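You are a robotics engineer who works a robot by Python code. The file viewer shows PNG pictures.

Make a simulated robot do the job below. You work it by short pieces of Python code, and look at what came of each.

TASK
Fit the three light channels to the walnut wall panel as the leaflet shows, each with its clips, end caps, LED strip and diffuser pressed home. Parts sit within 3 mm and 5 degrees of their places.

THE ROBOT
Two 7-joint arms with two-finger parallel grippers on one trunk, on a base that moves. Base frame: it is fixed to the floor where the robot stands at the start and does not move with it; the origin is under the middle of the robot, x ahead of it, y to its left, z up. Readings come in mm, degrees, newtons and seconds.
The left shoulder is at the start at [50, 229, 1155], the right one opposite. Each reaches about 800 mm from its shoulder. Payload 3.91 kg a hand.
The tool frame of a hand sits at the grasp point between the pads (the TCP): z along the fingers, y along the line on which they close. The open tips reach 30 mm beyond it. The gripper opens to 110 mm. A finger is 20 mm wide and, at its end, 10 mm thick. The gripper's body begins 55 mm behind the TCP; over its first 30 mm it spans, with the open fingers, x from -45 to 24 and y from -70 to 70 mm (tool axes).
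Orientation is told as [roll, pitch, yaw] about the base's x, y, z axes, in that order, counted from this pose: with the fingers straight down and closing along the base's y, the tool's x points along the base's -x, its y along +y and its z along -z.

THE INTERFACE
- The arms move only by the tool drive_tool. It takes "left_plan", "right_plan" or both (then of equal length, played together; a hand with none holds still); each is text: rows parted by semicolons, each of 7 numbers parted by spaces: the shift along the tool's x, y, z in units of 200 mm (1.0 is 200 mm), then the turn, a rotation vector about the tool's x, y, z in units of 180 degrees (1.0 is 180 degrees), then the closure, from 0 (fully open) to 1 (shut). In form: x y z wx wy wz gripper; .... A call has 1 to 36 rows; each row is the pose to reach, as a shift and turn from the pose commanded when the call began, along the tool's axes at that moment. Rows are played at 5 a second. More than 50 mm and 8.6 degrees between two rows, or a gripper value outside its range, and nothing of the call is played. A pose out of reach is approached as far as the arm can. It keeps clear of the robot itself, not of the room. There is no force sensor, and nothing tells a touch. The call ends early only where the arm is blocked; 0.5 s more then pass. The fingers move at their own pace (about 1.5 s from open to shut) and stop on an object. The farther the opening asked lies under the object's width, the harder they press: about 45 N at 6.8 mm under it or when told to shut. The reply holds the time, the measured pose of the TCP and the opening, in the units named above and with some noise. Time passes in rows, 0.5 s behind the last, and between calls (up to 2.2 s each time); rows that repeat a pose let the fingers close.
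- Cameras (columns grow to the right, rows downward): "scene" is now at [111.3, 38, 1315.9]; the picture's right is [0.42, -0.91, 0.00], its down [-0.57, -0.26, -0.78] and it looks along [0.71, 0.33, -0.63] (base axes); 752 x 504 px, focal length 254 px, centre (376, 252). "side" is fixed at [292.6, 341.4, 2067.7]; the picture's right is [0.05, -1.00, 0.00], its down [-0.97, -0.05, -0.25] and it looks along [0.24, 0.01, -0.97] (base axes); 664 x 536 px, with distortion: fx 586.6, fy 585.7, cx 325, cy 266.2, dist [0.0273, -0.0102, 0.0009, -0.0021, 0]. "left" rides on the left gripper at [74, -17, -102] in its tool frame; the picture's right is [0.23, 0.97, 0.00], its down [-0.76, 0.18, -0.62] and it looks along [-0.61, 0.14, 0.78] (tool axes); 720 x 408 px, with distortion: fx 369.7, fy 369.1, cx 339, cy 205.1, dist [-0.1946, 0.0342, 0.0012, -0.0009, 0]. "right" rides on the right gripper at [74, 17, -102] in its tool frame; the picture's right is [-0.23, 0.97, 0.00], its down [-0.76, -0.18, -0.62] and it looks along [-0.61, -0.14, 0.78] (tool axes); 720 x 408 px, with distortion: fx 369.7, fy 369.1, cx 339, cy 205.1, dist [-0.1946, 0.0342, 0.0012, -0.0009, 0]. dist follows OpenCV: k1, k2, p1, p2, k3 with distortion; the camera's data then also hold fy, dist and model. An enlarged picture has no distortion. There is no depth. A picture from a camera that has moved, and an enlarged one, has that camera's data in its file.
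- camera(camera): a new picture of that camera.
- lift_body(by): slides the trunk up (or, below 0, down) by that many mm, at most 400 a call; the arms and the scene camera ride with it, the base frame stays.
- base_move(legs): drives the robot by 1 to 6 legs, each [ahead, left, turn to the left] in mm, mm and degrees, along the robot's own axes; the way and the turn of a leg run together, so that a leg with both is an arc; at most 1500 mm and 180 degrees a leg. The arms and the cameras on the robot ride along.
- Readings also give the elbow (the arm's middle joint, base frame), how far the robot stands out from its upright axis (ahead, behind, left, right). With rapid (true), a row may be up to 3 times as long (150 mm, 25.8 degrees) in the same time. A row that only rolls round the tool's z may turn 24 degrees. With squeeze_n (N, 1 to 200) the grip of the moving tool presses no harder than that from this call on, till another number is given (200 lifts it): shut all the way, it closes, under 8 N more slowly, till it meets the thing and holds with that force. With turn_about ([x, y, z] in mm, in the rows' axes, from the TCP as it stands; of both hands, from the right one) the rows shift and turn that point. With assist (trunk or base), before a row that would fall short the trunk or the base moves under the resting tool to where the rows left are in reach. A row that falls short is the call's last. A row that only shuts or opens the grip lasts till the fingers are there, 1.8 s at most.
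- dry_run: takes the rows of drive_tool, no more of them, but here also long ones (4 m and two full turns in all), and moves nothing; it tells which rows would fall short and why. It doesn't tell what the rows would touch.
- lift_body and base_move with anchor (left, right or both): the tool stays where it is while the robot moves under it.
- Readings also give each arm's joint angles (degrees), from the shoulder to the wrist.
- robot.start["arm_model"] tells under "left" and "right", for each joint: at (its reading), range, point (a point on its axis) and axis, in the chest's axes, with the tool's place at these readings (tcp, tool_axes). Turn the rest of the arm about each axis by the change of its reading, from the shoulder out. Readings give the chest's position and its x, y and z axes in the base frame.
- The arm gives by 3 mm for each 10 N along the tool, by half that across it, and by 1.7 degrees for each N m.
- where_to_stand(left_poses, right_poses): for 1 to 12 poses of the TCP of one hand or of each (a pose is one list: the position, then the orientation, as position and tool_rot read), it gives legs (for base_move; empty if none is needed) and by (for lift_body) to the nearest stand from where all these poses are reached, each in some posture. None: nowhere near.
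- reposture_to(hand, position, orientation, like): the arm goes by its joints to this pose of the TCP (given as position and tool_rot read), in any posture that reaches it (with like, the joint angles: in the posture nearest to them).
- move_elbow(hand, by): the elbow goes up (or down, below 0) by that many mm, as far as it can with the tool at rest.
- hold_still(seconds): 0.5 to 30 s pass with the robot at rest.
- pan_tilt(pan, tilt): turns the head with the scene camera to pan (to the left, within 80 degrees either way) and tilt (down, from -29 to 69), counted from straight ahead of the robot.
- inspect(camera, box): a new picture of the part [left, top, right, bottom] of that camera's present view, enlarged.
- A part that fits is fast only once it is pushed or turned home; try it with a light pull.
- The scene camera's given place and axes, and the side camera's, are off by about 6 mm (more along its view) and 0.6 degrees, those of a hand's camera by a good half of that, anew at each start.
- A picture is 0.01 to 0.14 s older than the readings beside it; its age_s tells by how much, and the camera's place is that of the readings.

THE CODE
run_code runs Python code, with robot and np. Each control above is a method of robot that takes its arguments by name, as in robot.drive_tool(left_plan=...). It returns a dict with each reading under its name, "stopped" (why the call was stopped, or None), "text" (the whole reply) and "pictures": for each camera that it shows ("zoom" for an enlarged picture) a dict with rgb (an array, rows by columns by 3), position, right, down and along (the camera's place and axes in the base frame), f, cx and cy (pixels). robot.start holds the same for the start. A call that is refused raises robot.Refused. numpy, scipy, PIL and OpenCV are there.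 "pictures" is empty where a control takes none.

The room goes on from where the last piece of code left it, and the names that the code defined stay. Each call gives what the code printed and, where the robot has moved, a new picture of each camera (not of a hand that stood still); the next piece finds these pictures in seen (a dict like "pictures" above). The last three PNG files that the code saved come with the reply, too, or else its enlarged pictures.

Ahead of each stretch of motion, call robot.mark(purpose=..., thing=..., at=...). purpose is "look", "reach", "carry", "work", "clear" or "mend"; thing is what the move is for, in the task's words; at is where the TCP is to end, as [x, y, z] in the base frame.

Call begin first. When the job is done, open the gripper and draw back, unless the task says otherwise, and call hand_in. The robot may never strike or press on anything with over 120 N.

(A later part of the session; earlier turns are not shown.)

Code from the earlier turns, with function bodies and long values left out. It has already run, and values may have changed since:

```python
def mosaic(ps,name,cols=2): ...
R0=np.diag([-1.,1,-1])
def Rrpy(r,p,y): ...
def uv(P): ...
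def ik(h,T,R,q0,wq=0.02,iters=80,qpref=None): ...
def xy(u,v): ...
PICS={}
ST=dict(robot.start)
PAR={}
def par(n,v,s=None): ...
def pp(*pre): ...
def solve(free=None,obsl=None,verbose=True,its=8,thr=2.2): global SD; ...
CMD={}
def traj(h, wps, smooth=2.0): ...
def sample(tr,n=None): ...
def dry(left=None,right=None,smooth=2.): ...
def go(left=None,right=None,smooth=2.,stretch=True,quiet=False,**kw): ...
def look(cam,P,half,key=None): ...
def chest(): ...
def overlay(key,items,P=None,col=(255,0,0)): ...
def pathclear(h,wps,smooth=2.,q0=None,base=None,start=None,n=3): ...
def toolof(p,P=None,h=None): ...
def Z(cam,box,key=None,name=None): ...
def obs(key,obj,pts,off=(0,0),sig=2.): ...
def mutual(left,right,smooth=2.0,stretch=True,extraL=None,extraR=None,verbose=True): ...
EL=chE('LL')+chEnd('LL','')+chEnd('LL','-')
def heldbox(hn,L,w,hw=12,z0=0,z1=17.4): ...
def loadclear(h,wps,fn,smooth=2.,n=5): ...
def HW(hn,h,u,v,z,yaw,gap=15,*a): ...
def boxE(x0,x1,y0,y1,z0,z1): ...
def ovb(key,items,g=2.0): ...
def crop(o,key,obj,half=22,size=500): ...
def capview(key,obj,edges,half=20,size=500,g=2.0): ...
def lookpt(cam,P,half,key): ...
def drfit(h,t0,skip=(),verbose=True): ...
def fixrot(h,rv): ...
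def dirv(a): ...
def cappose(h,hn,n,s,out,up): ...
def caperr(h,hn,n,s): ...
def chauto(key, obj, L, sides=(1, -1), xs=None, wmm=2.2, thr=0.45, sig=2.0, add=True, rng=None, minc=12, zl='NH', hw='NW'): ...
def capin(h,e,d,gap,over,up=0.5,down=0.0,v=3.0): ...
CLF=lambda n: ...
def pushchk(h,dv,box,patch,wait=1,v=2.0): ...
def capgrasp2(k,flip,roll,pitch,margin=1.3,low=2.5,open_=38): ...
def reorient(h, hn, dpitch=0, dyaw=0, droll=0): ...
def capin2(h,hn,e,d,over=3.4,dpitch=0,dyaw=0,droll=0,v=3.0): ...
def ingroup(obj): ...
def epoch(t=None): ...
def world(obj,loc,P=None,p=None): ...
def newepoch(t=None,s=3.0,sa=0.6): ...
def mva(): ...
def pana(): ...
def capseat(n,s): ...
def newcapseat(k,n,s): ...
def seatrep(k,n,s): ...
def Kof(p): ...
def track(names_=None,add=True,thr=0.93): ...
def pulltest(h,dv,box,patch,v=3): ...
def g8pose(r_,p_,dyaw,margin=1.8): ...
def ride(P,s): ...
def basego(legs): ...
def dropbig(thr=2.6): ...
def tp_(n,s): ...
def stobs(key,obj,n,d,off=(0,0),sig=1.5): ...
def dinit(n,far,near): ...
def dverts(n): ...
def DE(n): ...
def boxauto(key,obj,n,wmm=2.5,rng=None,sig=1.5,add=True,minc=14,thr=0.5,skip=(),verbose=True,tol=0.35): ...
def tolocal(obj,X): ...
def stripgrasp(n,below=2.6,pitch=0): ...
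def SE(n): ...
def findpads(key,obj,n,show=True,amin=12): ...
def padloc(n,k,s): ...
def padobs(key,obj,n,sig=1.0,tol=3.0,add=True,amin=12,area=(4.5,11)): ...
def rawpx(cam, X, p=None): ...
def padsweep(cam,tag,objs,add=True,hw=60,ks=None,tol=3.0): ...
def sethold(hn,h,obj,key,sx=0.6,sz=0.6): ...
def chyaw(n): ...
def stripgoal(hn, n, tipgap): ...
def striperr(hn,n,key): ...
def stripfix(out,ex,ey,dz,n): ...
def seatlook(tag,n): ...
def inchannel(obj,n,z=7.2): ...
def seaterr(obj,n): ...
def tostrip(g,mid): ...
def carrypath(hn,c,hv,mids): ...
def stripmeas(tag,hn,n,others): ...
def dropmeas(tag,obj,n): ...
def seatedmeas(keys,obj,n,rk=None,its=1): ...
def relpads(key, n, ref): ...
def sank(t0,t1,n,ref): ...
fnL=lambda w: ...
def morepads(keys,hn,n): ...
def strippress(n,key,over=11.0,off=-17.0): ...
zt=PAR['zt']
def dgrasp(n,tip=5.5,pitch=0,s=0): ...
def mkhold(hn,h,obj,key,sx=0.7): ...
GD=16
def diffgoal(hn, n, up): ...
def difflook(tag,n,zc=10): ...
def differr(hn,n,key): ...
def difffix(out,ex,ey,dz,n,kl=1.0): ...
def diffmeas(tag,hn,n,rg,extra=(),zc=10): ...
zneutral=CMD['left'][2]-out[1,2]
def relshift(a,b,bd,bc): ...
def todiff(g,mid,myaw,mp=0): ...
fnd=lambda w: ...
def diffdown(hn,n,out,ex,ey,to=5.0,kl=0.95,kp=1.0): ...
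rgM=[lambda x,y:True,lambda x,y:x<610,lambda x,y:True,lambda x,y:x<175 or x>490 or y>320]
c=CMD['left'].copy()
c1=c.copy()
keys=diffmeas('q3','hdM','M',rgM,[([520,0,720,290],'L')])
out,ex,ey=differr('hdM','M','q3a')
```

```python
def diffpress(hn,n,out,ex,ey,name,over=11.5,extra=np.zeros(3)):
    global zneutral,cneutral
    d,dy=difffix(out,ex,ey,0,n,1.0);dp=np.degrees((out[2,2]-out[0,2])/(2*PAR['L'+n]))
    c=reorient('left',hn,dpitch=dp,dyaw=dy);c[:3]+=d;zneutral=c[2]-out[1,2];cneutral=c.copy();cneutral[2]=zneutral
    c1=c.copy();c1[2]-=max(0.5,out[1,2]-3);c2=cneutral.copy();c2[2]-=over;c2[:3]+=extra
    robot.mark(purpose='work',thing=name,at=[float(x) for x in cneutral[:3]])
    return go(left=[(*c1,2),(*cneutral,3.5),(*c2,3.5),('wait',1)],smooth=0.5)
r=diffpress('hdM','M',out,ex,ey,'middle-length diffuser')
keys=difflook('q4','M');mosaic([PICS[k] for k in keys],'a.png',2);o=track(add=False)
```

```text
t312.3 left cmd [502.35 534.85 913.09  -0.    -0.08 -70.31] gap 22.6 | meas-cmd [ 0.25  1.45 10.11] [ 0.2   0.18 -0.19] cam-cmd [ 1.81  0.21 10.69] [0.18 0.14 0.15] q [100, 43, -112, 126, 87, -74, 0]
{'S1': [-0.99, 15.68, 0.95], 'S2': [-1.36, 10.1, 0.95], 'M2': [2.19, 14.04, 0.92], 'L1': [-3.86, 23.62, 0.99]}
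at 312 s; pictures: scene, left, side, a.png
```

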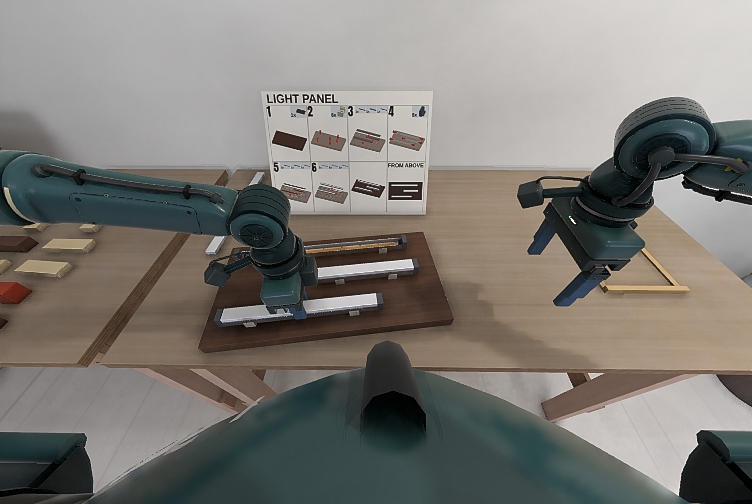

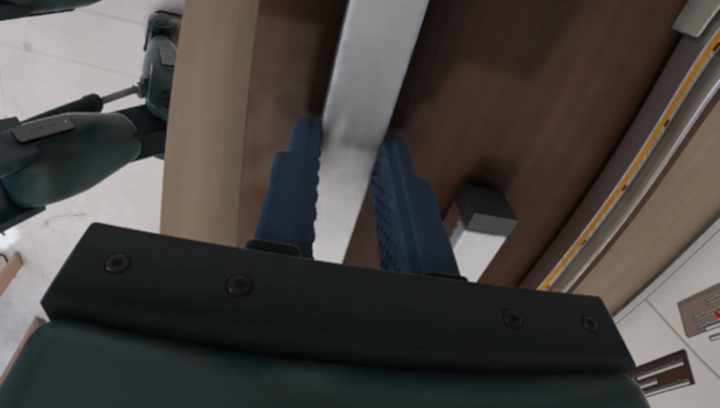

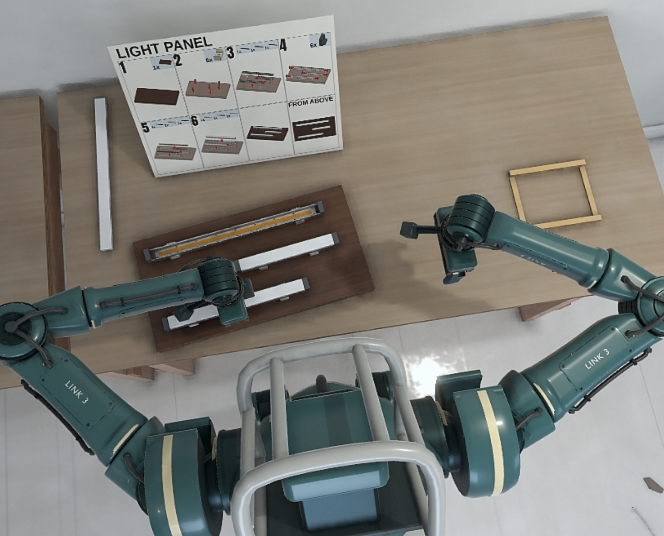

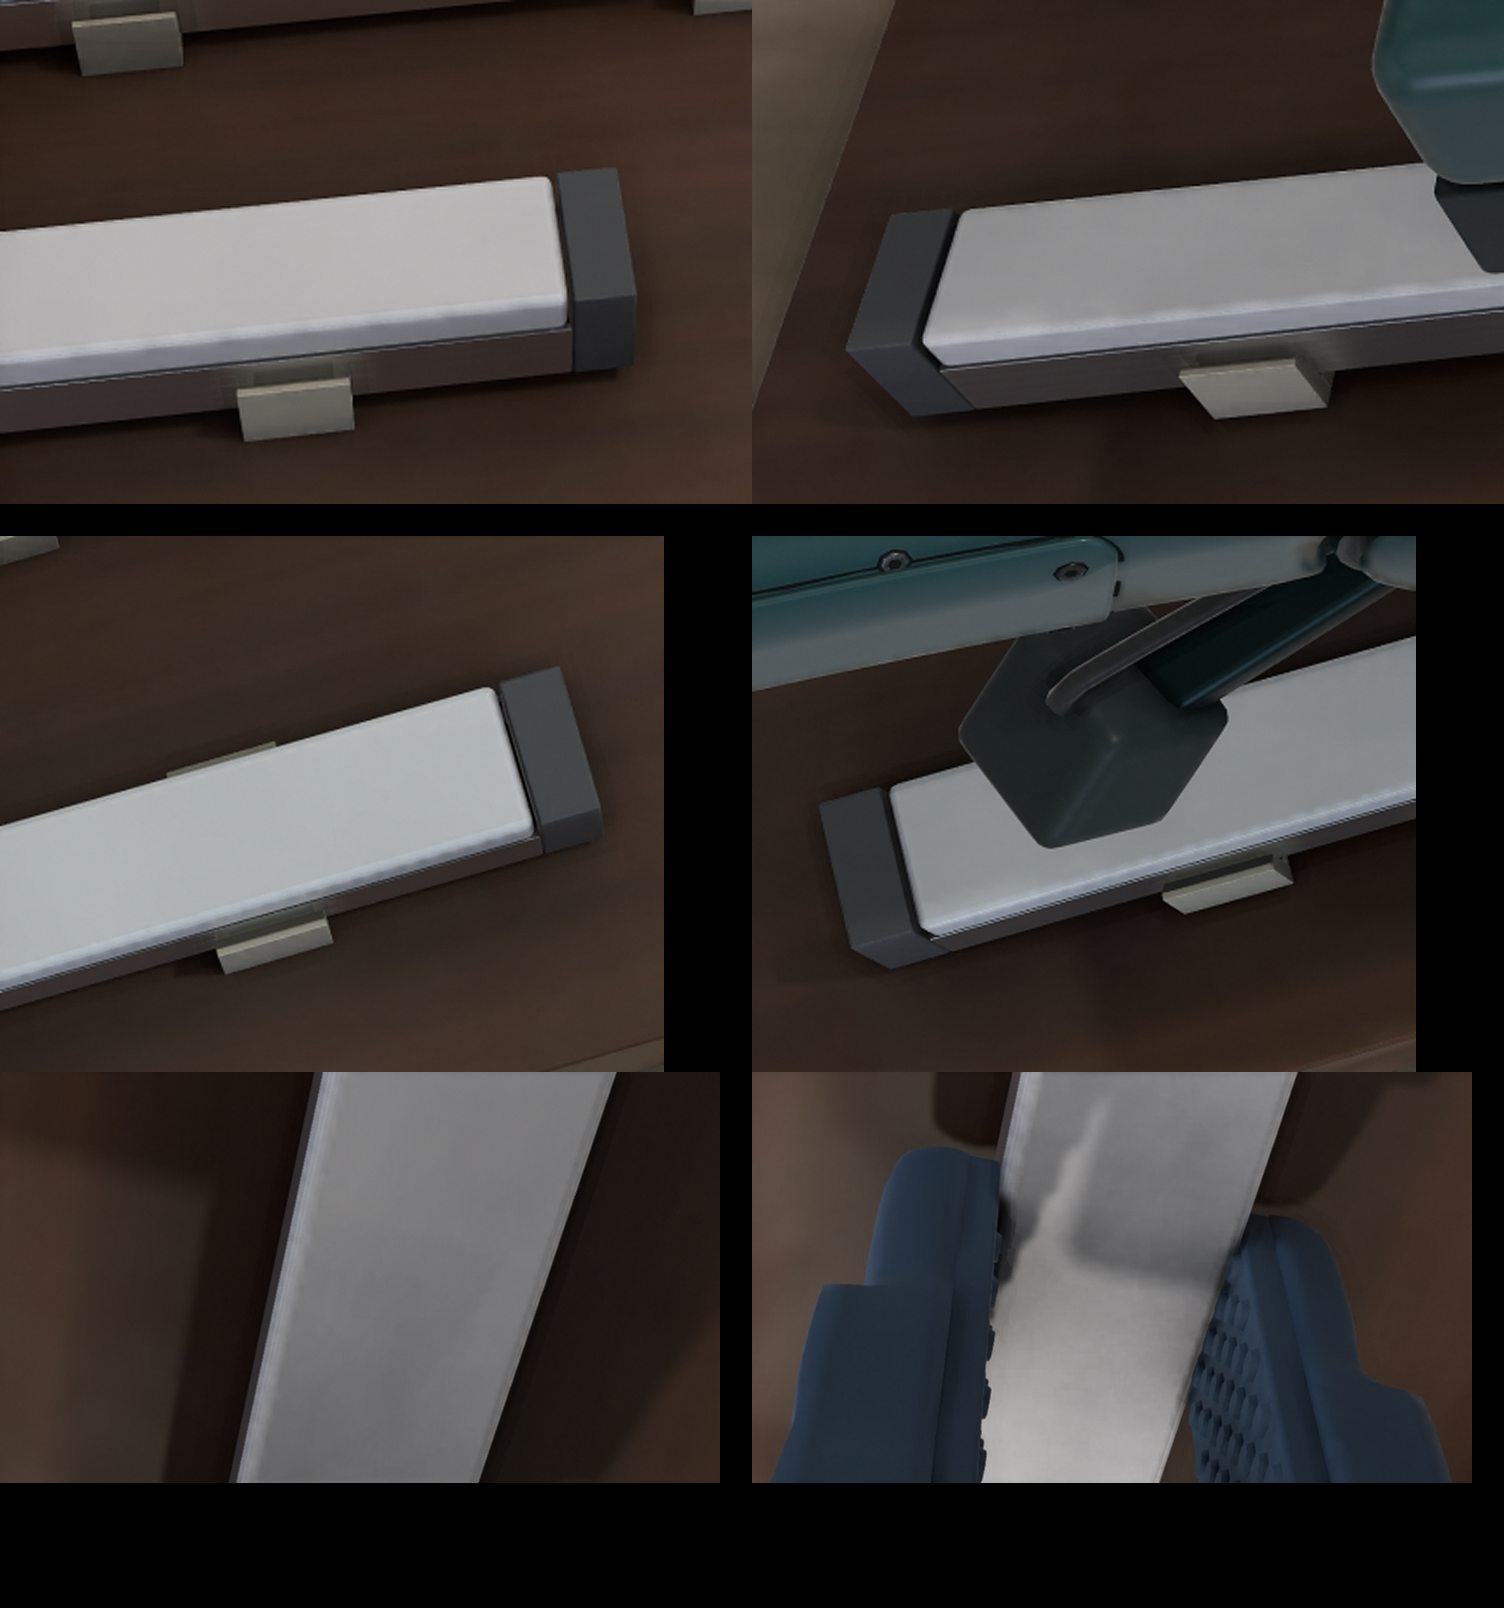

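```python
c=cneutral.copy();c[2]+=2.0
r=go(left=[(*c,6),('wait',1)],smooth=0.5)
k2=difflook('q5','M')
relshift('q4scener','q5scener',(480,165,555,210),(225,370,370,455));relshift('q4scenel','q5scenel',(205,195,300,240),(415,350,590,430))
mosaic([PICS[k] for k in k2[:4]],'a.png',2)
for pt in (0,-10,-15,-20,-25):
    for s in (0,-30):
        g=dgrasp('L',5.5,pt,s);cC=chest();q,e,m,el=ik('left',cC[1].T@(g[:3]-cC[0]),cC[1].T@Rrpy(*g[3:6]),np.array([94,60,-114,71,99,-71,9.]),iters=200);print(pt,s,'err %.1f'%e,np.round(q))
```

```text
t313.4 left cmd [502.35 534.85 926.59  -0.    -0.08 -70.31] gap 22.6 | meas-cmd [ 0.35  1.55 -3.39] [ 0.   -0.02 -0.09] cam-cmd [ 1.73  1.22 -3.57] [0.02 0.15 0.13] q [101, 43, -113, 126, 88, -73, 0]
q4scener part [ 0.22 -1.28  1.  ] fixed [ 0.47 -1.    1.  ] rel px [-0.24 -0.28]
q4scenel part [ 0.55 -1.11  1.  ] fixed [-0.18 -1.97  1.  ] rel px [0.74 0.86]
0 0 err 62.1 [ 81.  23. -82.  16.  83. -82.  -8.]
0 -30 err 34.4 [ 79.  23. -73.  16.  74. -83. -10.]
-10 0 err 27.6 [ 78.  23. -69.  16.  72. -74. -10.]
-10 -30 err 0.0 [ 76.  26. -62.  22.  67. -76.  -9.]
-15 0 err 9.3 [ 76.  23. -55.  16.  61. -70. -12.]
-15 -30 err 0.0 [ 72.  35. -65.  38.  70. -72.  -1.]
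-20 0 err 0.0 [ 72.  29. -57.  28.  64. -67.  -7.]
-20 -30 err 0.0 [ 68.  40. -63.  48.  68. -68.   3.]
-25 0 err 0.0 [ 68.  35. -58.  40.  64. -63.  -1.]
-25 -30 err 0.0 [ 65.  43. -61.  55.  66. -63.   7.]
at 313 s; pictures: scene, side, a.png
```

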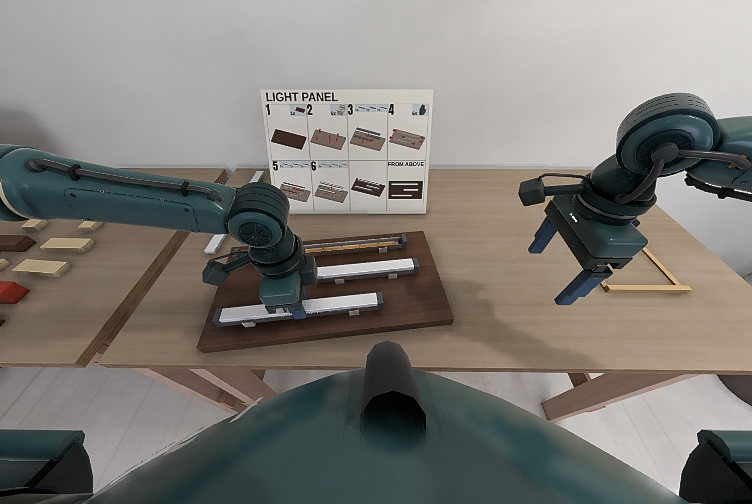

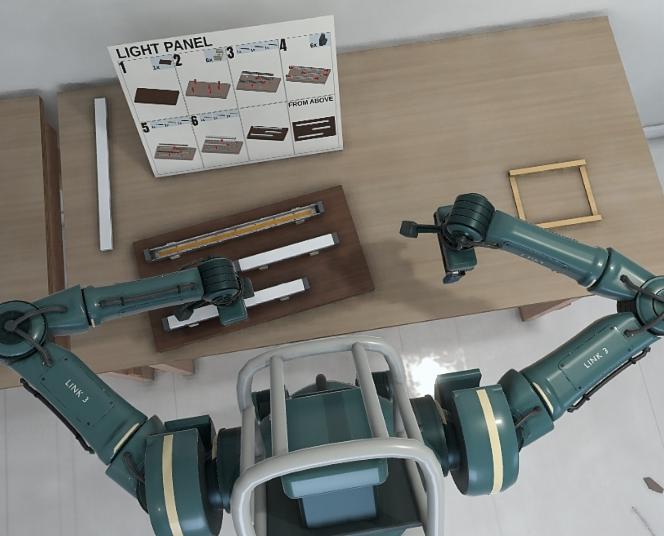

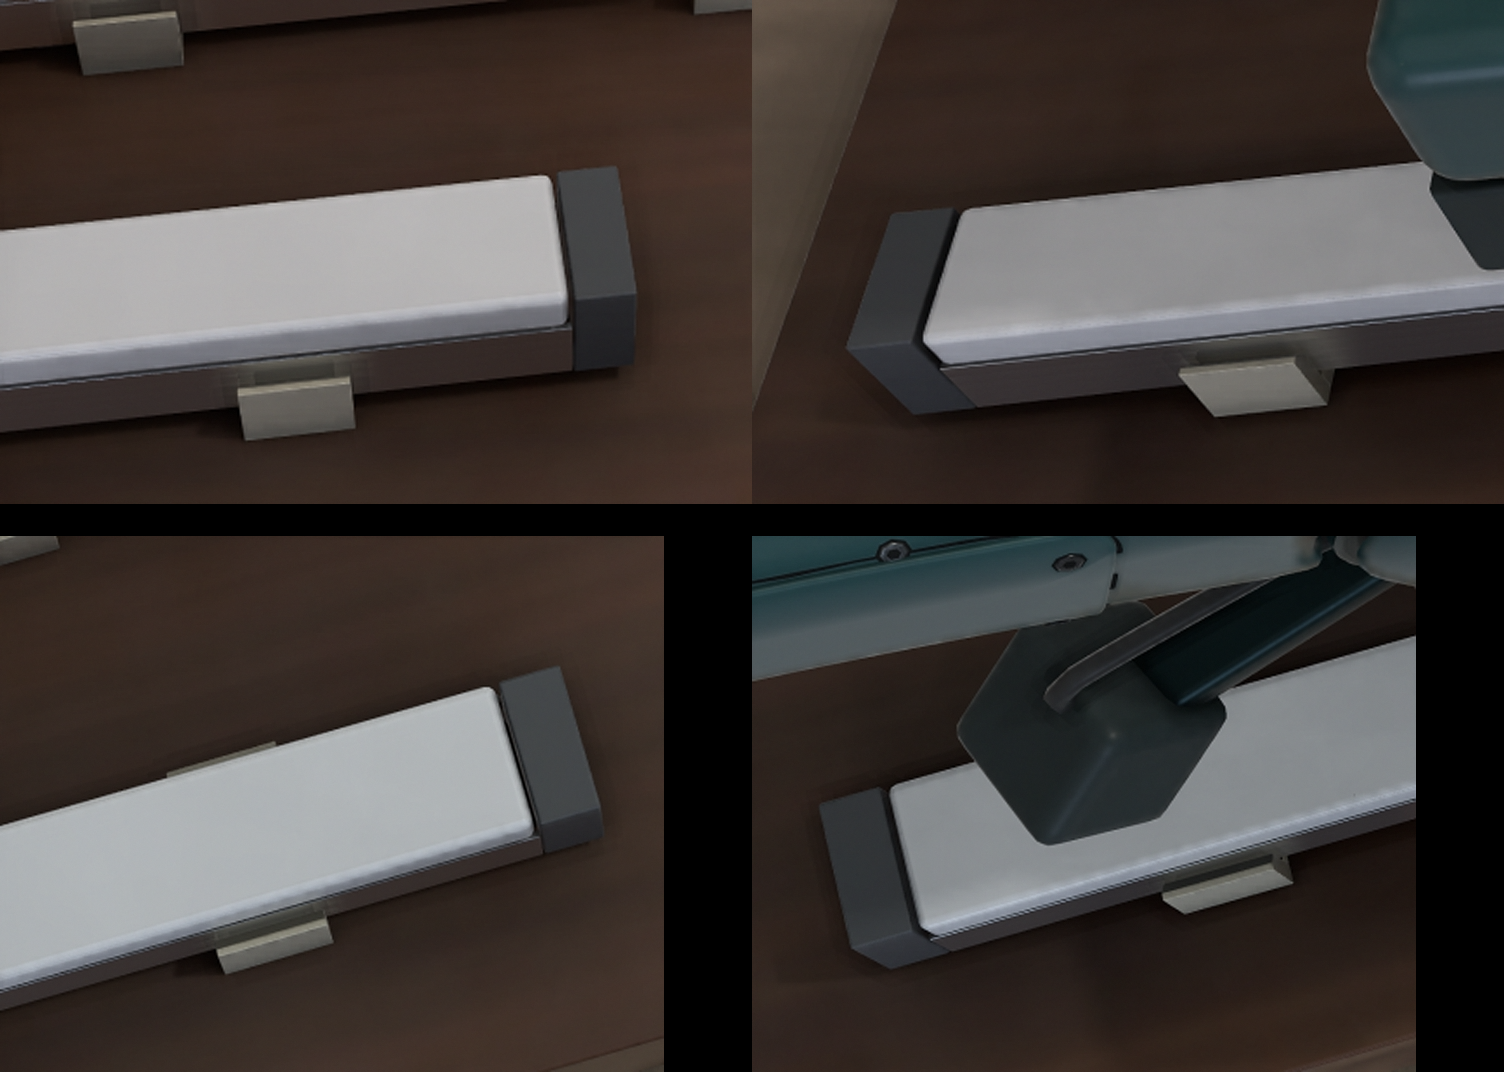

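```python
PT_=-24;gd=dgrasp('L',8.8,PT_,4.5);print(gd,uv(gd))
c=CMD['left'].copy();zax=Rrpy(*gd[3:6])[:,2]
rel=[(c[0],c[1],c[2]-1.9,*c[3:6],33)]
def toL():
    c=CMD['left'].copy();a1=gd[:3]+[0,0,48]-22*np.r_[dirv(10.4)[:2],0];a2=gd[:3]+[0,0,15]-4*np.r_[dirv(10.4)[:2],0]
    return [(c[0],c[1],c[2]+24,*c[3:6],36,12),(*xy(215,590),zt+122,0,-10,-28,42),(*a1,*gd[3:6],42),(*a2,*gd[3:6],38,15),(*gd,33,7)]
w=toL();pathclear('left',w,n=6);print(np.round(sample(traj('left',w,2.0)),0));print(dry(left=w))
```

```text
[778.84 859.2  885.81   0.   -24.    10.42] [428.42 678.3 ]
rows 20 ikerr 0.0 q [ 72.  33. -65.  36.  70. -62.  -2.] [((61.7, 19), ('body', 'board')), ((73.2, 15), ('finger', 'board')), ((74.4, 13), ('tip', 'board')), ((76.7, 19), ('body', 'table')), ((167.4, 10), ('tip', 'strut')), ((170.2, 0), ('cam', 'table'))]
[[502. 535. 929.  -0.  -0. -70.  18.]
 [502. 535. 937.  -0.  -0. -70.  25.]
 [505. 542. 947.  -0.  -0. -69.  33.]
 [516. 565. 954.  -0.  -2. -64.  37.]
 [531. 599. 958.  -0.  -3. -56.  38.]
 [546. 633. 961.  -0.  -5. -49.  39.]
 [562. 668. 965.  -0.  -7. -41.  40.]
 [578. 703. 969.  -0.  -9. -34.  41.]
 [600. 733. 968.  -0. -11. -26.  42.]
 [629. 759. 963.   0. -13. -19.  42.]
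 [661. 783. 955.   0. -16. -11.  42.]
 [694. 807. 948.   0. -19.  -4.  42.]
 [726. 831. 941.   0. -21.   3.  42.]
 [751. 849. 932.   0. -23.   8.  42.]
 [764. 856. 921.   0. -24.  10.  40.]
 [771. 858. 909.   0. -24.  10.  39.]
 [775. 858. 899.   0. -24.  10.  37.]
 [777. 859. 892.   0. -24.  10.  35.]
 [778. 859. 887.   0. -24.  10.  34.]
 [779. 859. 886.   0. -24.  10.  33.]]
20 rows: every row is in reach
{'stopped': None, 'text': 'every row is in reach', 'every row is in reach': '', 'pictures': {}}
at 313 s; pictures: scene, side
```

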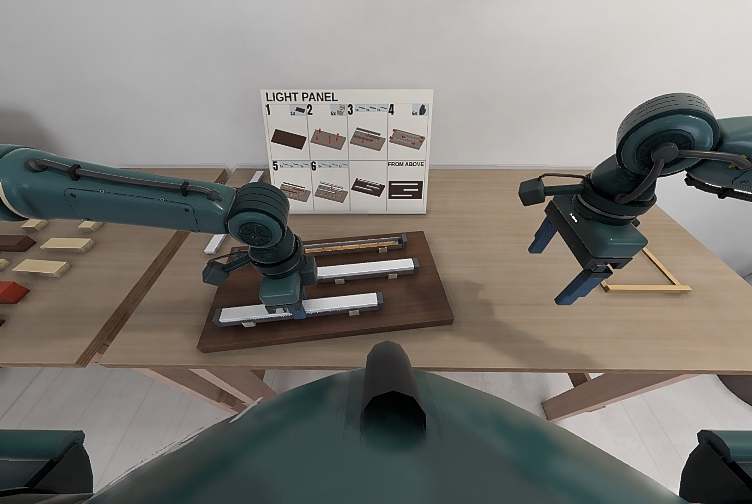

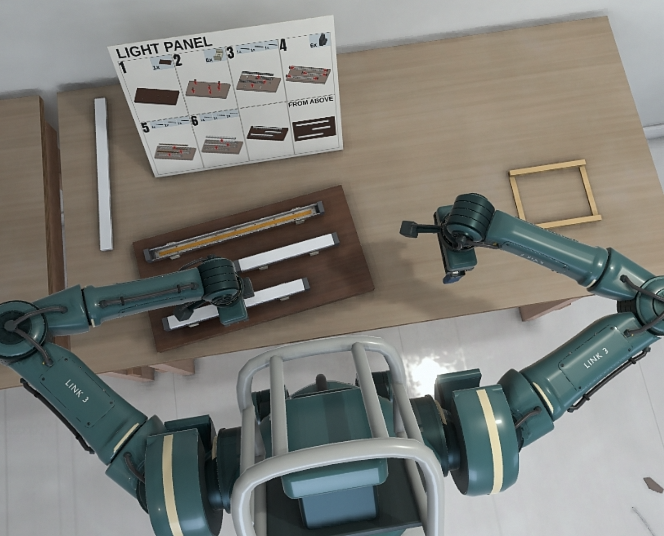

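```python
robot.mark(purpose='clear',thing='middle-length diffuser',at=[float(x) for x in rel[0][:3]])
r=go(left=rel,smooth=0.5)
gd=dgrasp('L',9.6,PT_,4.5);w=toL()
robot.mark(purpose='reach',thing='long diffuser',at=[float(x) for x in gd[:3]])
r=go(left=w)
Z('left',[270,0,450,102],'d4a');Z('left',[260,100,440,202],'d4b');Z('left',[260,170,400,270],'d4c');k2=difflook('q6','M')
look('scene',world('dL',(-150,0,6)),40,'d4e');look('side',world('dL',(150,0,6)),42,'d4f')
mosaic([overlay(k,[('dL',DE('L'))]) for k in['d4a','d4b','d4c','d4f']]+[PICS[k] for k in k2[:2]],'a.png',2)
```

```text
t314.1 left cmd [502.35 534.85 924.69  -0.    -0.08 -70.31] gap 32.7 | meas-cmd [-0.35  0.45 -1.69] [-0.3   0.08  0.01] cam-cmd [ 0.92  2.75 -2.35] [-0.15  0.18  0.11] q [101, 43, -113, 126, 88, -73, -1]
t318.8 left cmd [778.84 859.2  886.61   0.   -24.    10.42] gap 33.0 | meas-cmd [-1.04  0.1  -1.71] [0.2  0.3  0.08] cam-cmd [ 0.44  0.11 -2.66] [0.07 0.41 0.23] q [83, 34, -103, 34, 101, -52, -2]
at 319 s; pictures: scene, left, side, a.png
```

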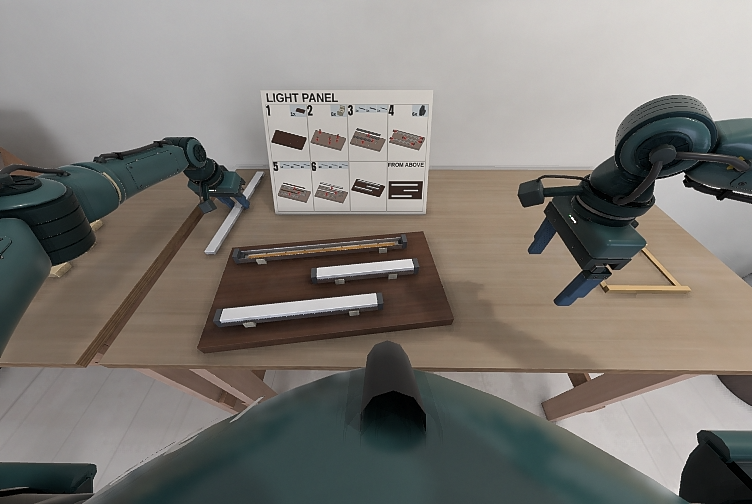

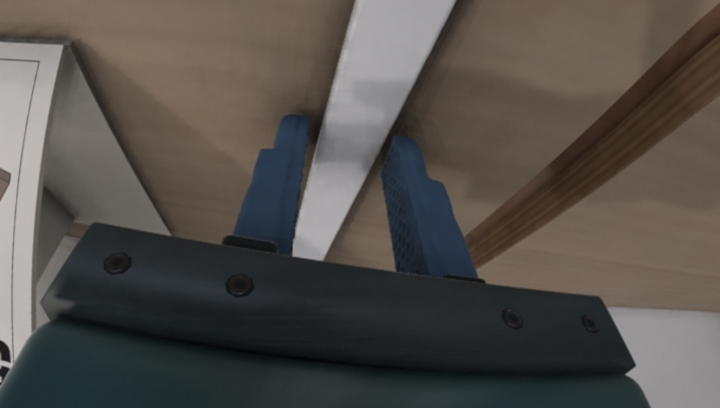

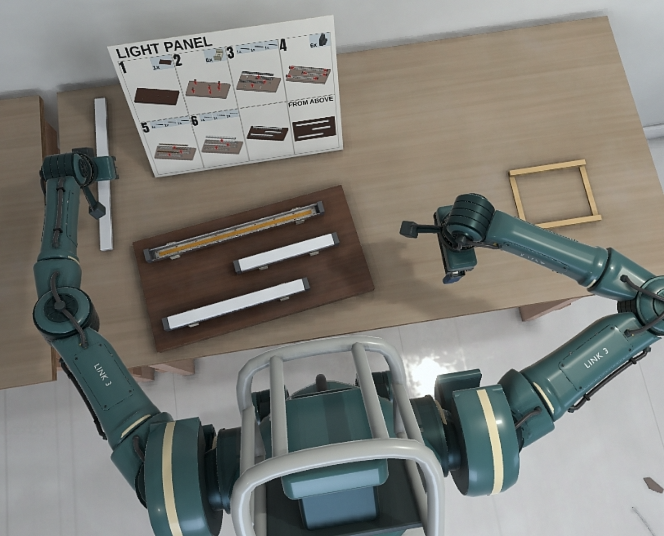

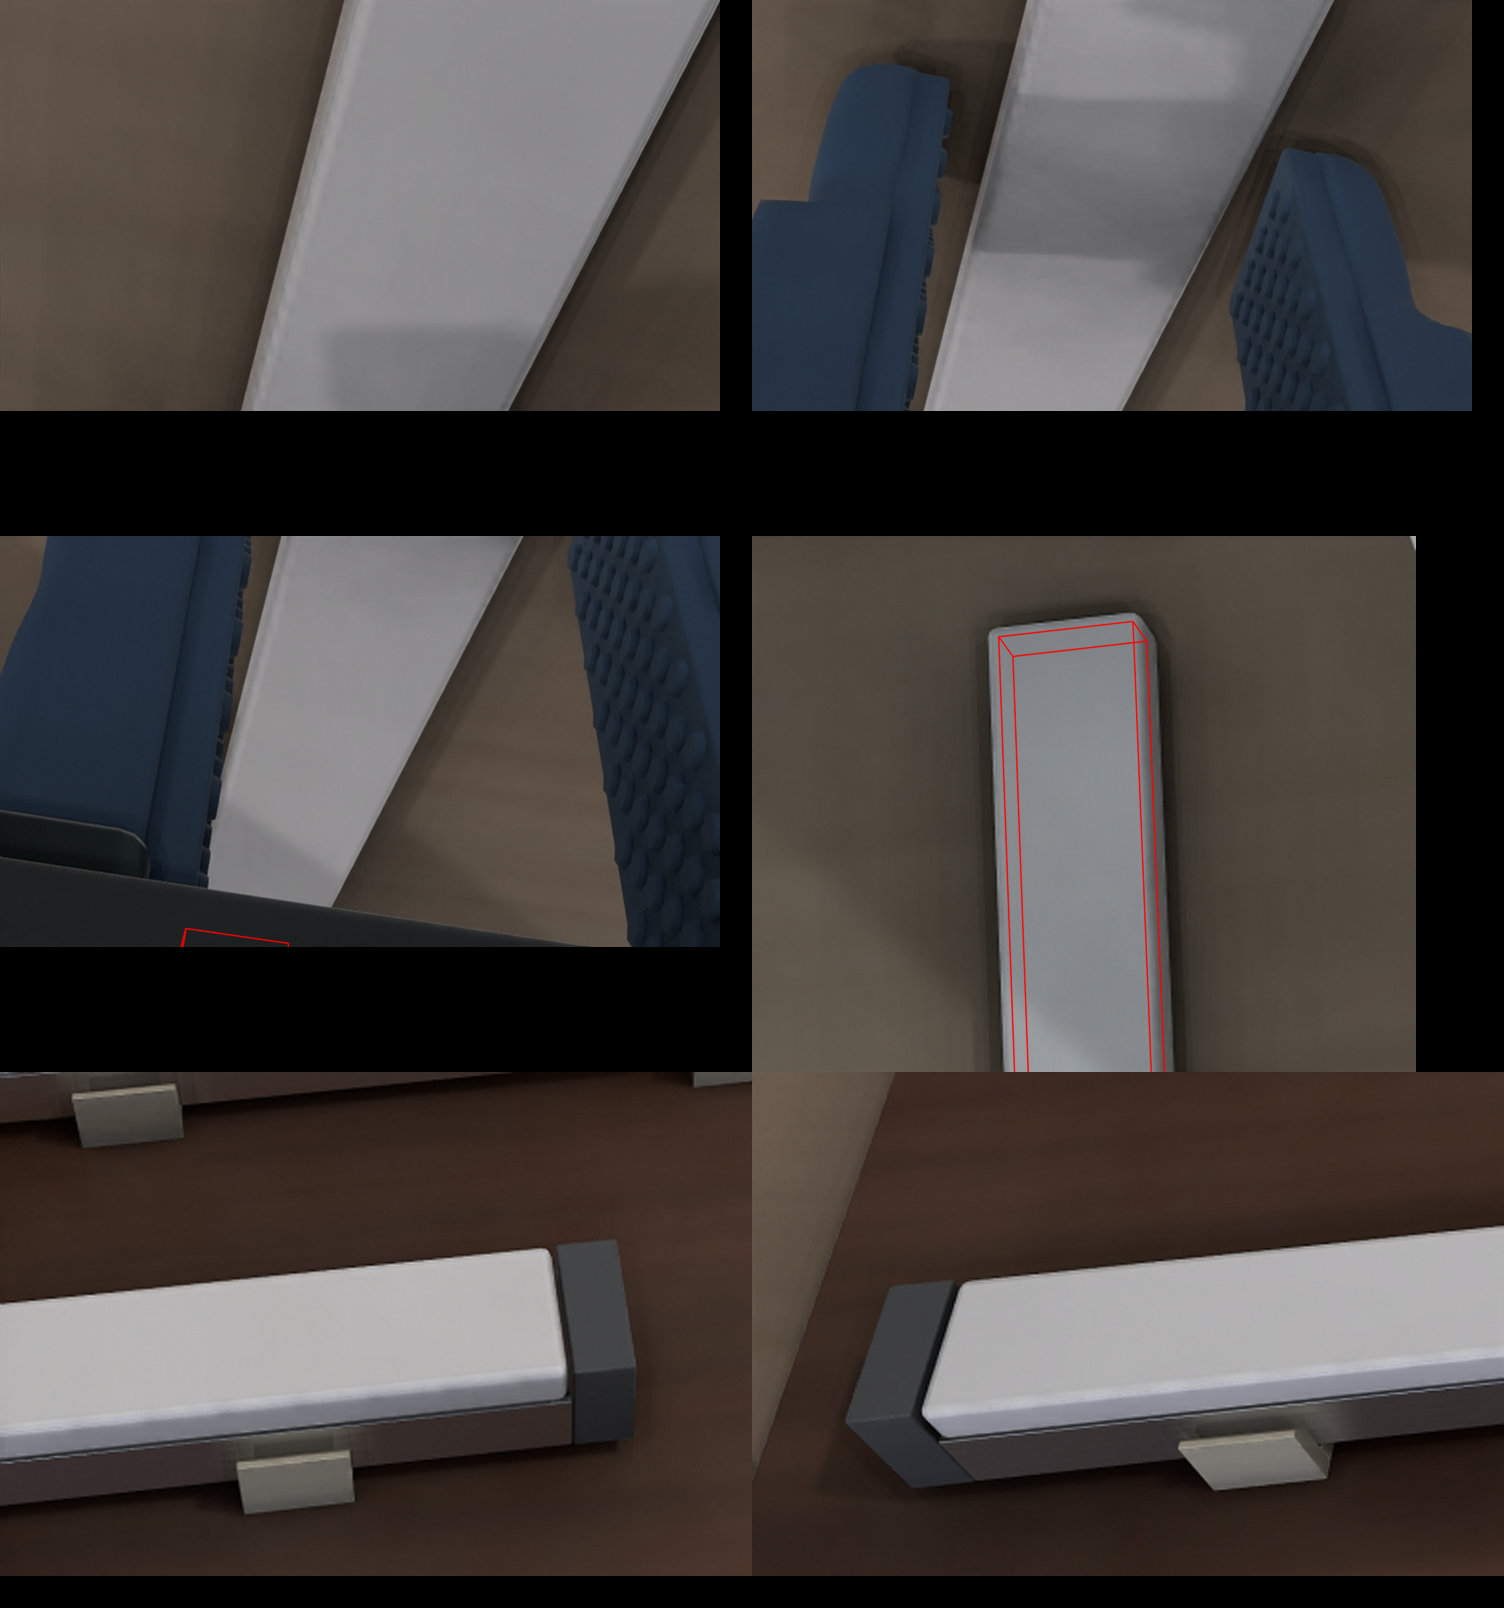

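```python
boxauto('d4a','dL','L',wmm=1.5);boxauto('d4b','dL','L',wmm=1.5);boxauto('d4c','dL','L',wmm=1.5,rng=lambda x,y:y<230 or (x>320 and y<350))
solve();T,R_=toolof(PICS['d4a']);O=world('dL',(0,0,0));tipc=T+30*R_[:,2]
print(T-CMD['left'][:3],'tip centre offset',(tipc-O)[:2]@np.array([dirv(10.4)[:2],dirv(100.4)[:2]]).T,'tip centre z',tipc[2]-O[2])
mkhold('hdL','left','dL','d4a');pp('hdL')
```

```text
d4a dL side+H 13/13 [-0.3 -0.2 -0.2]; side-B 14/14 [0.4 0.4 0.4]
d4b dL side+H 24/24 [-0.4 -0.4 -0.3]; side-B 26/26 [0.6 0.5 0.5]
d4c dL side+H 37/37 [-0.6 -0.5 -0.4]; side-B 22/22 [0.6 0.6 0.5]
rms 0.42 it 4
  big side_panel pan ('-PA', 'PB', 'PT') [-0.76  2.14]
  big sc_nLa nL ('-LL', '-NW', 'NB') [7.16 1.49]
  big c5b fL ((np.float64(-180.04909181344317), np.float64(-11.953980882776234), np.float64(17.41438473494917)), (np.float64(180.04909181344317), np.float64(-11.953980882776234), np.float64(17.41438473494917))) [5.43 0.  ]
  big st1 tS ('TLS', '-TW', 0) [-3.92  1.43]
  big h3g fS ((np.float64(-100.0553676178484), np.float64(11.950099361798), np.float64(17.397119967384647)), (np.float64(100.0553676178484), np.float64(11.950099361798), np.float64(17.397119967384647))) [-4.52  0.  ]
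  big m3g fM ((np.float64(-139.97922660531253), np.float64(11.94690854687011), np.float64(17.38279447379083)), (np.float64(139.97922660531253), np.float64(11.94690854687011), np.float64(17.38279447379083))) [-5.23  0.  ]
  big m3g fM ((np.float64(-139.97922660531253), np.float64(11.94690854687011), np.float64(17.38279447379083)), (np.float64(139.97922660531253), np.float64(11.94690854687011), np.float64(17.38279447379083))) [-4.83  0.  ]
  big m3g fM ((np.float64(-139.97922660531253), np.float64(11.94690854687011), np.float64(17.38279447379083)), (np.float64(139.97922660531253), np.float64(11.94690854687011), np.float64(17.38279447379083))) [-4.59  0.  ]
  big d1e dS (('-DCLS', 'DCW', 'DCB'), ('-DCLS', '-DCW', 'DCB')) [3.79 0.  ]
  big q1a hdM (('DCLM', '-DCW', 'DCB'), ('-DCLM', '-DCW', 'DCB')) [-9.45  0.  ]
[-0.95 -0.38 -1.28] tip centre offset [ 3.34 -0.12] tip centre z 8.259830383419171
hdL [ -6.37   0.1  -36.23] [-0.09 -0.18 23.67]
hdL.x=-6.37(0.00); hdL.y=0.00(0.00); hdL.z=-36.23(0.00); hdL.a=-0.00(0.00); hdL.r=0.00(0.00); hdL.p=23.67(0.00)
at 319 s; pictures: none, as the robot has not moved
```

```python
dT=T-CMD['left'][:3];CMD['left'][:3]+=dT;gd=dgrasp('L',9.0,PT_,4.3)
U=R_@R0.T;d=U.T@(O-gd[:3]);par('hdL.x',d[0],1.0);par('hdL.z',d[2],0.8);print(d)
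hv=np.array(diffgoal('hdL','L',16.5));c=np.r_[gd,GD];print(hv)
bk=np.r_[dirv(10.4)[:2],0]
wD=[(*(c[:3]+[0,0,26]-8*bk),*c[3:6],GD,14),HW('hdL','left',345,682,zt+62,8,GD),HW('hdL','left',240,650,zt+82,-14,GD),HW('hdL','left',222,535,zt+88,-50,GD),(hv[0],hv[1],hv[2]+19,*hv[3:6],GD),(*hv,GD,8)]
old=CMD['left'].copy();CMD['left']=c
fnd=lambda w:heldbox('hdL',179.5,w,12,0,12.3)
rows=loadclear('left',wD,fnd,n=7);m_=mutual(wD,None,extraL=fnd)
CMD['left']=old
print(np.round(rows,0));print([round(float(fnd(w)[:,2].min()-zt)) for w in rows]);print([np.round(uv(w[:3])).tolist() for w in rows]);print(dry(left=wD)['text'])
```

```text
[ -7.38  -0.13 -36.52]
[652.26 560.58 941.75   0.   -23.67 -70.42]
rows 19 ikerr 0.0 q [ 73.  43. -75.  95.  91. -74. -34.] [((22.7, 6), ('load', 'board')), ((63.2, 0), ('body', 'board')), ((64.9, 0), ('load', 'wall')), ((69.8, 8), ('load', 'strut')), ((80.1, 0), ('body', 'table')), ((84.0, 0), ('finger', 'board')), ((86.3, 0), ('cam', 'table'))]
mutual [458 458 458 458 458 458 458 458 458 454 410 369 330 293 257 236 234 235
 236]
[[778. 859. 889.   0. -24.  10.  16.]
 [775. 859. 898.   0. -24.  10.  16.]
 [762. 856. 912.   0. -24.  10.  16.]
 [733. 852. 928.   0. -24.   9.  16.]
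 [695. 843. 944.   0. -24.   7.  16.]
 [658. 828. 954.   0. -24.   1.  16.]
 [624. 810. 961.   0. -24.  -7.  16.]
 [601. 790. 967.   0. -24. -15.  16.]
 [595. 768. 969.   0. -24. -23.  16.]
 [597. 743. 971.   0. -24. -30.  16.]
 [599. 718. 972.   0. -24. -38.  16.]
 [602. 693. 973.   0. -24. -46.  16.]
 [611. 660. 971.   0. -24. -53.  16.]
 [627. 621. 967.   0. -24. -60.  16.]
 [643. 584. 963.   0. -24. -67.  16.]
 [651. 564. 957.   0. -24. -70.  16.]
 [652. 561. 949.   0. -24. -70.  16.]
 [652. 561. 944.   0. -24. -70.  16.]
 [652. 561. 942.   0. -24. -70.  16.]]
[2, 11, 25, 42, 57, 68, 75, 81, 83, 85, 86, 87, 85, 81, 77, 70, 63, 58, 56]
[[427.0, 678.0], [424.0, 678.0], [412.0, 679.0], [382.0, 680.0], [343.0, 680.0], [304.0, 673.0], [267.0, 663.0], [240.0, 648.0], [229.0, 627.0], [226.0, 603.0], [223.0, 578.0], [221.0, 552.0], [223.0, 518.0], [230.0, 477.0], [238.0, 437.0], [242.0, 416.0], [243.0, 413.0], [243.0, 413.0], [243.0, 413.0]]
19 rows: every row is in reach
every row is in reach
at 319 s; pictures: scene, side
```

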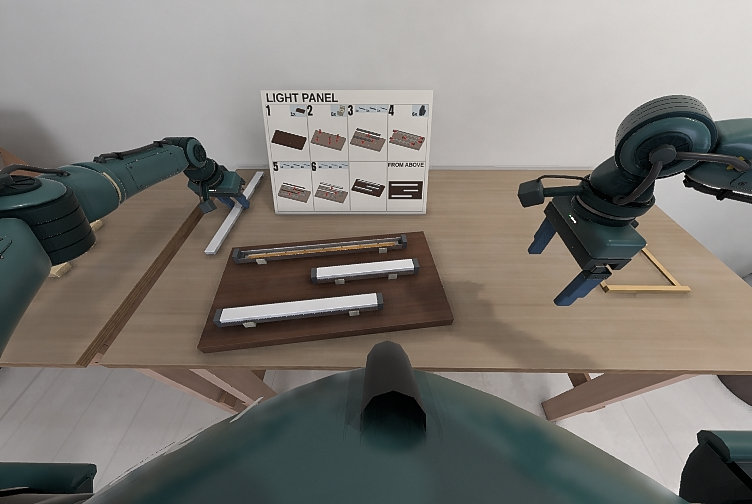

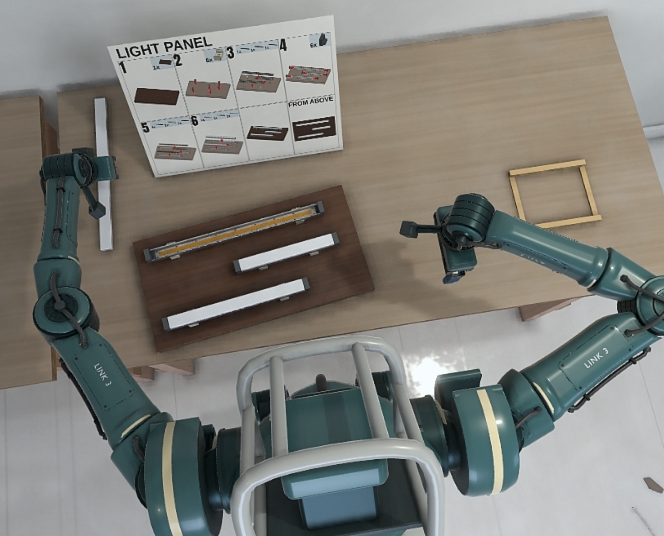

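```python
wD=[(*(c[:3]+[0,0,26]-8*bk),*c[3:6],GD,14),HW('hdL','left',335,686,zt+62,10,GD),HW('hdL','left',228,668,zt+82,-8,GD),HW('hdL','left',205,550,zt+88,-47,GD),(hv[0],hv[1],hv[2]+19,*hv[3:6],GD),(*hv,GD,8)]
old=CMD['left'].copy();CMD['left']=c
rows=loadclear('left',wD,fnd,n=7)
CMD['left']=old
print([round(float(fnd(w)[:,2].min()-zt)) for w in rows]);print([np.round(np.r_[uv(w[:3]),w[5]]).tolist() for w in rows]);print('min u',min(min(uv(q_[:3])[0] for q_ in fnd(w)[::7]) for w in rows));print(dry(left=wD)['text'])
```

```text
rows 19 ikerr 0.0 q [ 73.  43. -75.  95.  91. -74. -34.] [((46.4, 6), ('load', 'board')), ((63.3, 0), ('body', 'board')), ((65.0, 0), ('load', 'wall')), ((80.4, 0), ('body', 'table')), ((83.3, 9), ('load', 'strut')), ((84.0, 0), ('finger', 'board')), ((86.5, 0), ('cam', 'table'))]
[2, 12, 27, 43, 58, 69, 77, 82, 84, 85, 86, 87, 85, 81, 77, 71, 64, 58, 56]
[[427.0, 678.0, 10.0], [424.0, 678.0, 10.0], [409.0, 680.0, 10.0], [376.0, 682.0, 10.0], [333.0, 684.0, 9.0], [289.0, 680.0, 4.0], [247.0, 673.0, -4.0], [222.0, 658.0, -12.0], [214.0, 636.0, -20.0], [210.0, 612.0, -28.0], [206.0, 588.0, -36.0], [204.0, 562.0, -44.0], [210.0, 526.0, -52.0], [222.0, 483.0, -59.0], [234.0, 441.0, -66.0], [241.0, 417.0, -70.0], [243.0, 413.0, -70.0], [243.0, 413.0, -70.0], [243.0, 413.0, -70.0]]
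min u 60.081385066578605
19 rows: every row is in reach
every row is in reach
at 319 s; pictures: scene, side
```

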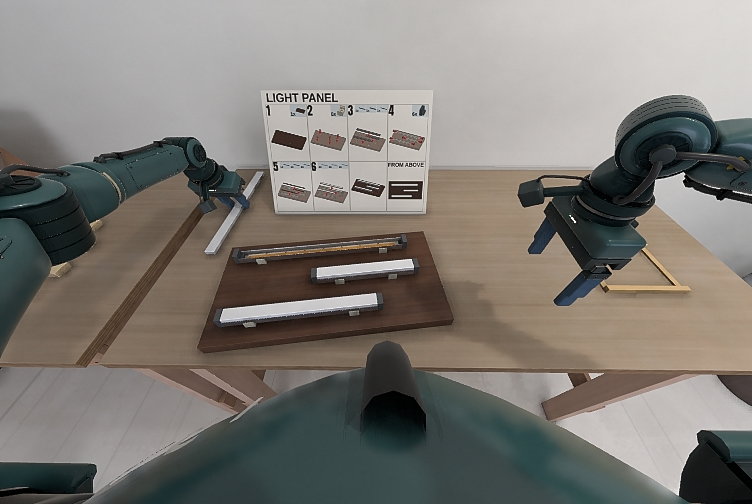

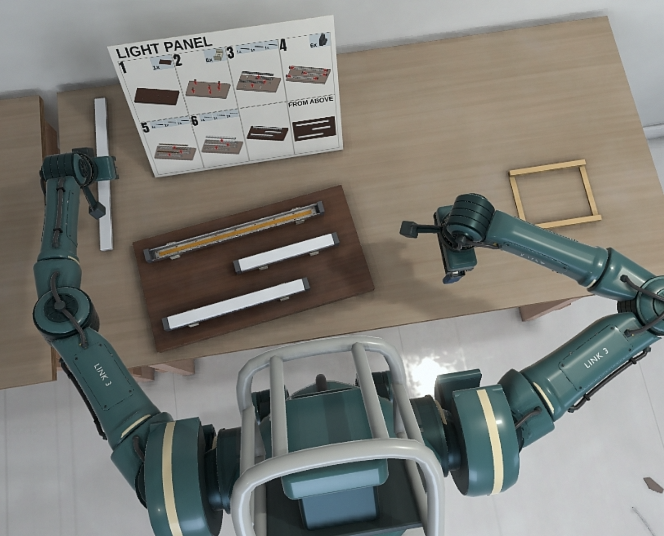

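```python
hv=np.array(diffgoal('hdL','L',18.5));wD[-2]=(hv[0],hv[1],hv[2]+18,*hv[3:6],GD);wD[-1]=(*hv,GD,8)
r=go(left=[(*gd,GD),('wait',1)],smooth=0.5)
assert 19<ST['left_finger_gap']<25
robot.mark(purpose='carry',thing='long diffuser',at=[float(x) for x in hv[:3]])
r=go(left=wD)
keys=difflook('r1','L');itA=[('hdL',DE('L')),('fL',EL)]
mosaic([overlay(k,itA) for k in keys],'a.png',2)
```

```text
t319.3 left cmd [778.64 859.19 885.99   0.   -24.    10.42] gap 22.9 | meas-cmd [-0.94  1.51 -0.19] [ 0.2   0.3  -0.02] cam-cmd [ 0.46 -0.05 -2.19] [0.13 0.34 0.13] q [83, 34, -103, 35, 101, -52, -2]
t323.4 left cmd [652.26 560.58 943.75   0.   -23.67 -70.42] gap 22.6 | meas-cmd [0.24 1.42 1.95] [-0.1   0.17  0.02] cam-cmd [2.89 1.03 0.15] [-0.22  0.34  0.17] q [96, 43, -106, 94, 108, -58, -38]
at 323 s; pictures: scene, left, side, a.png
```

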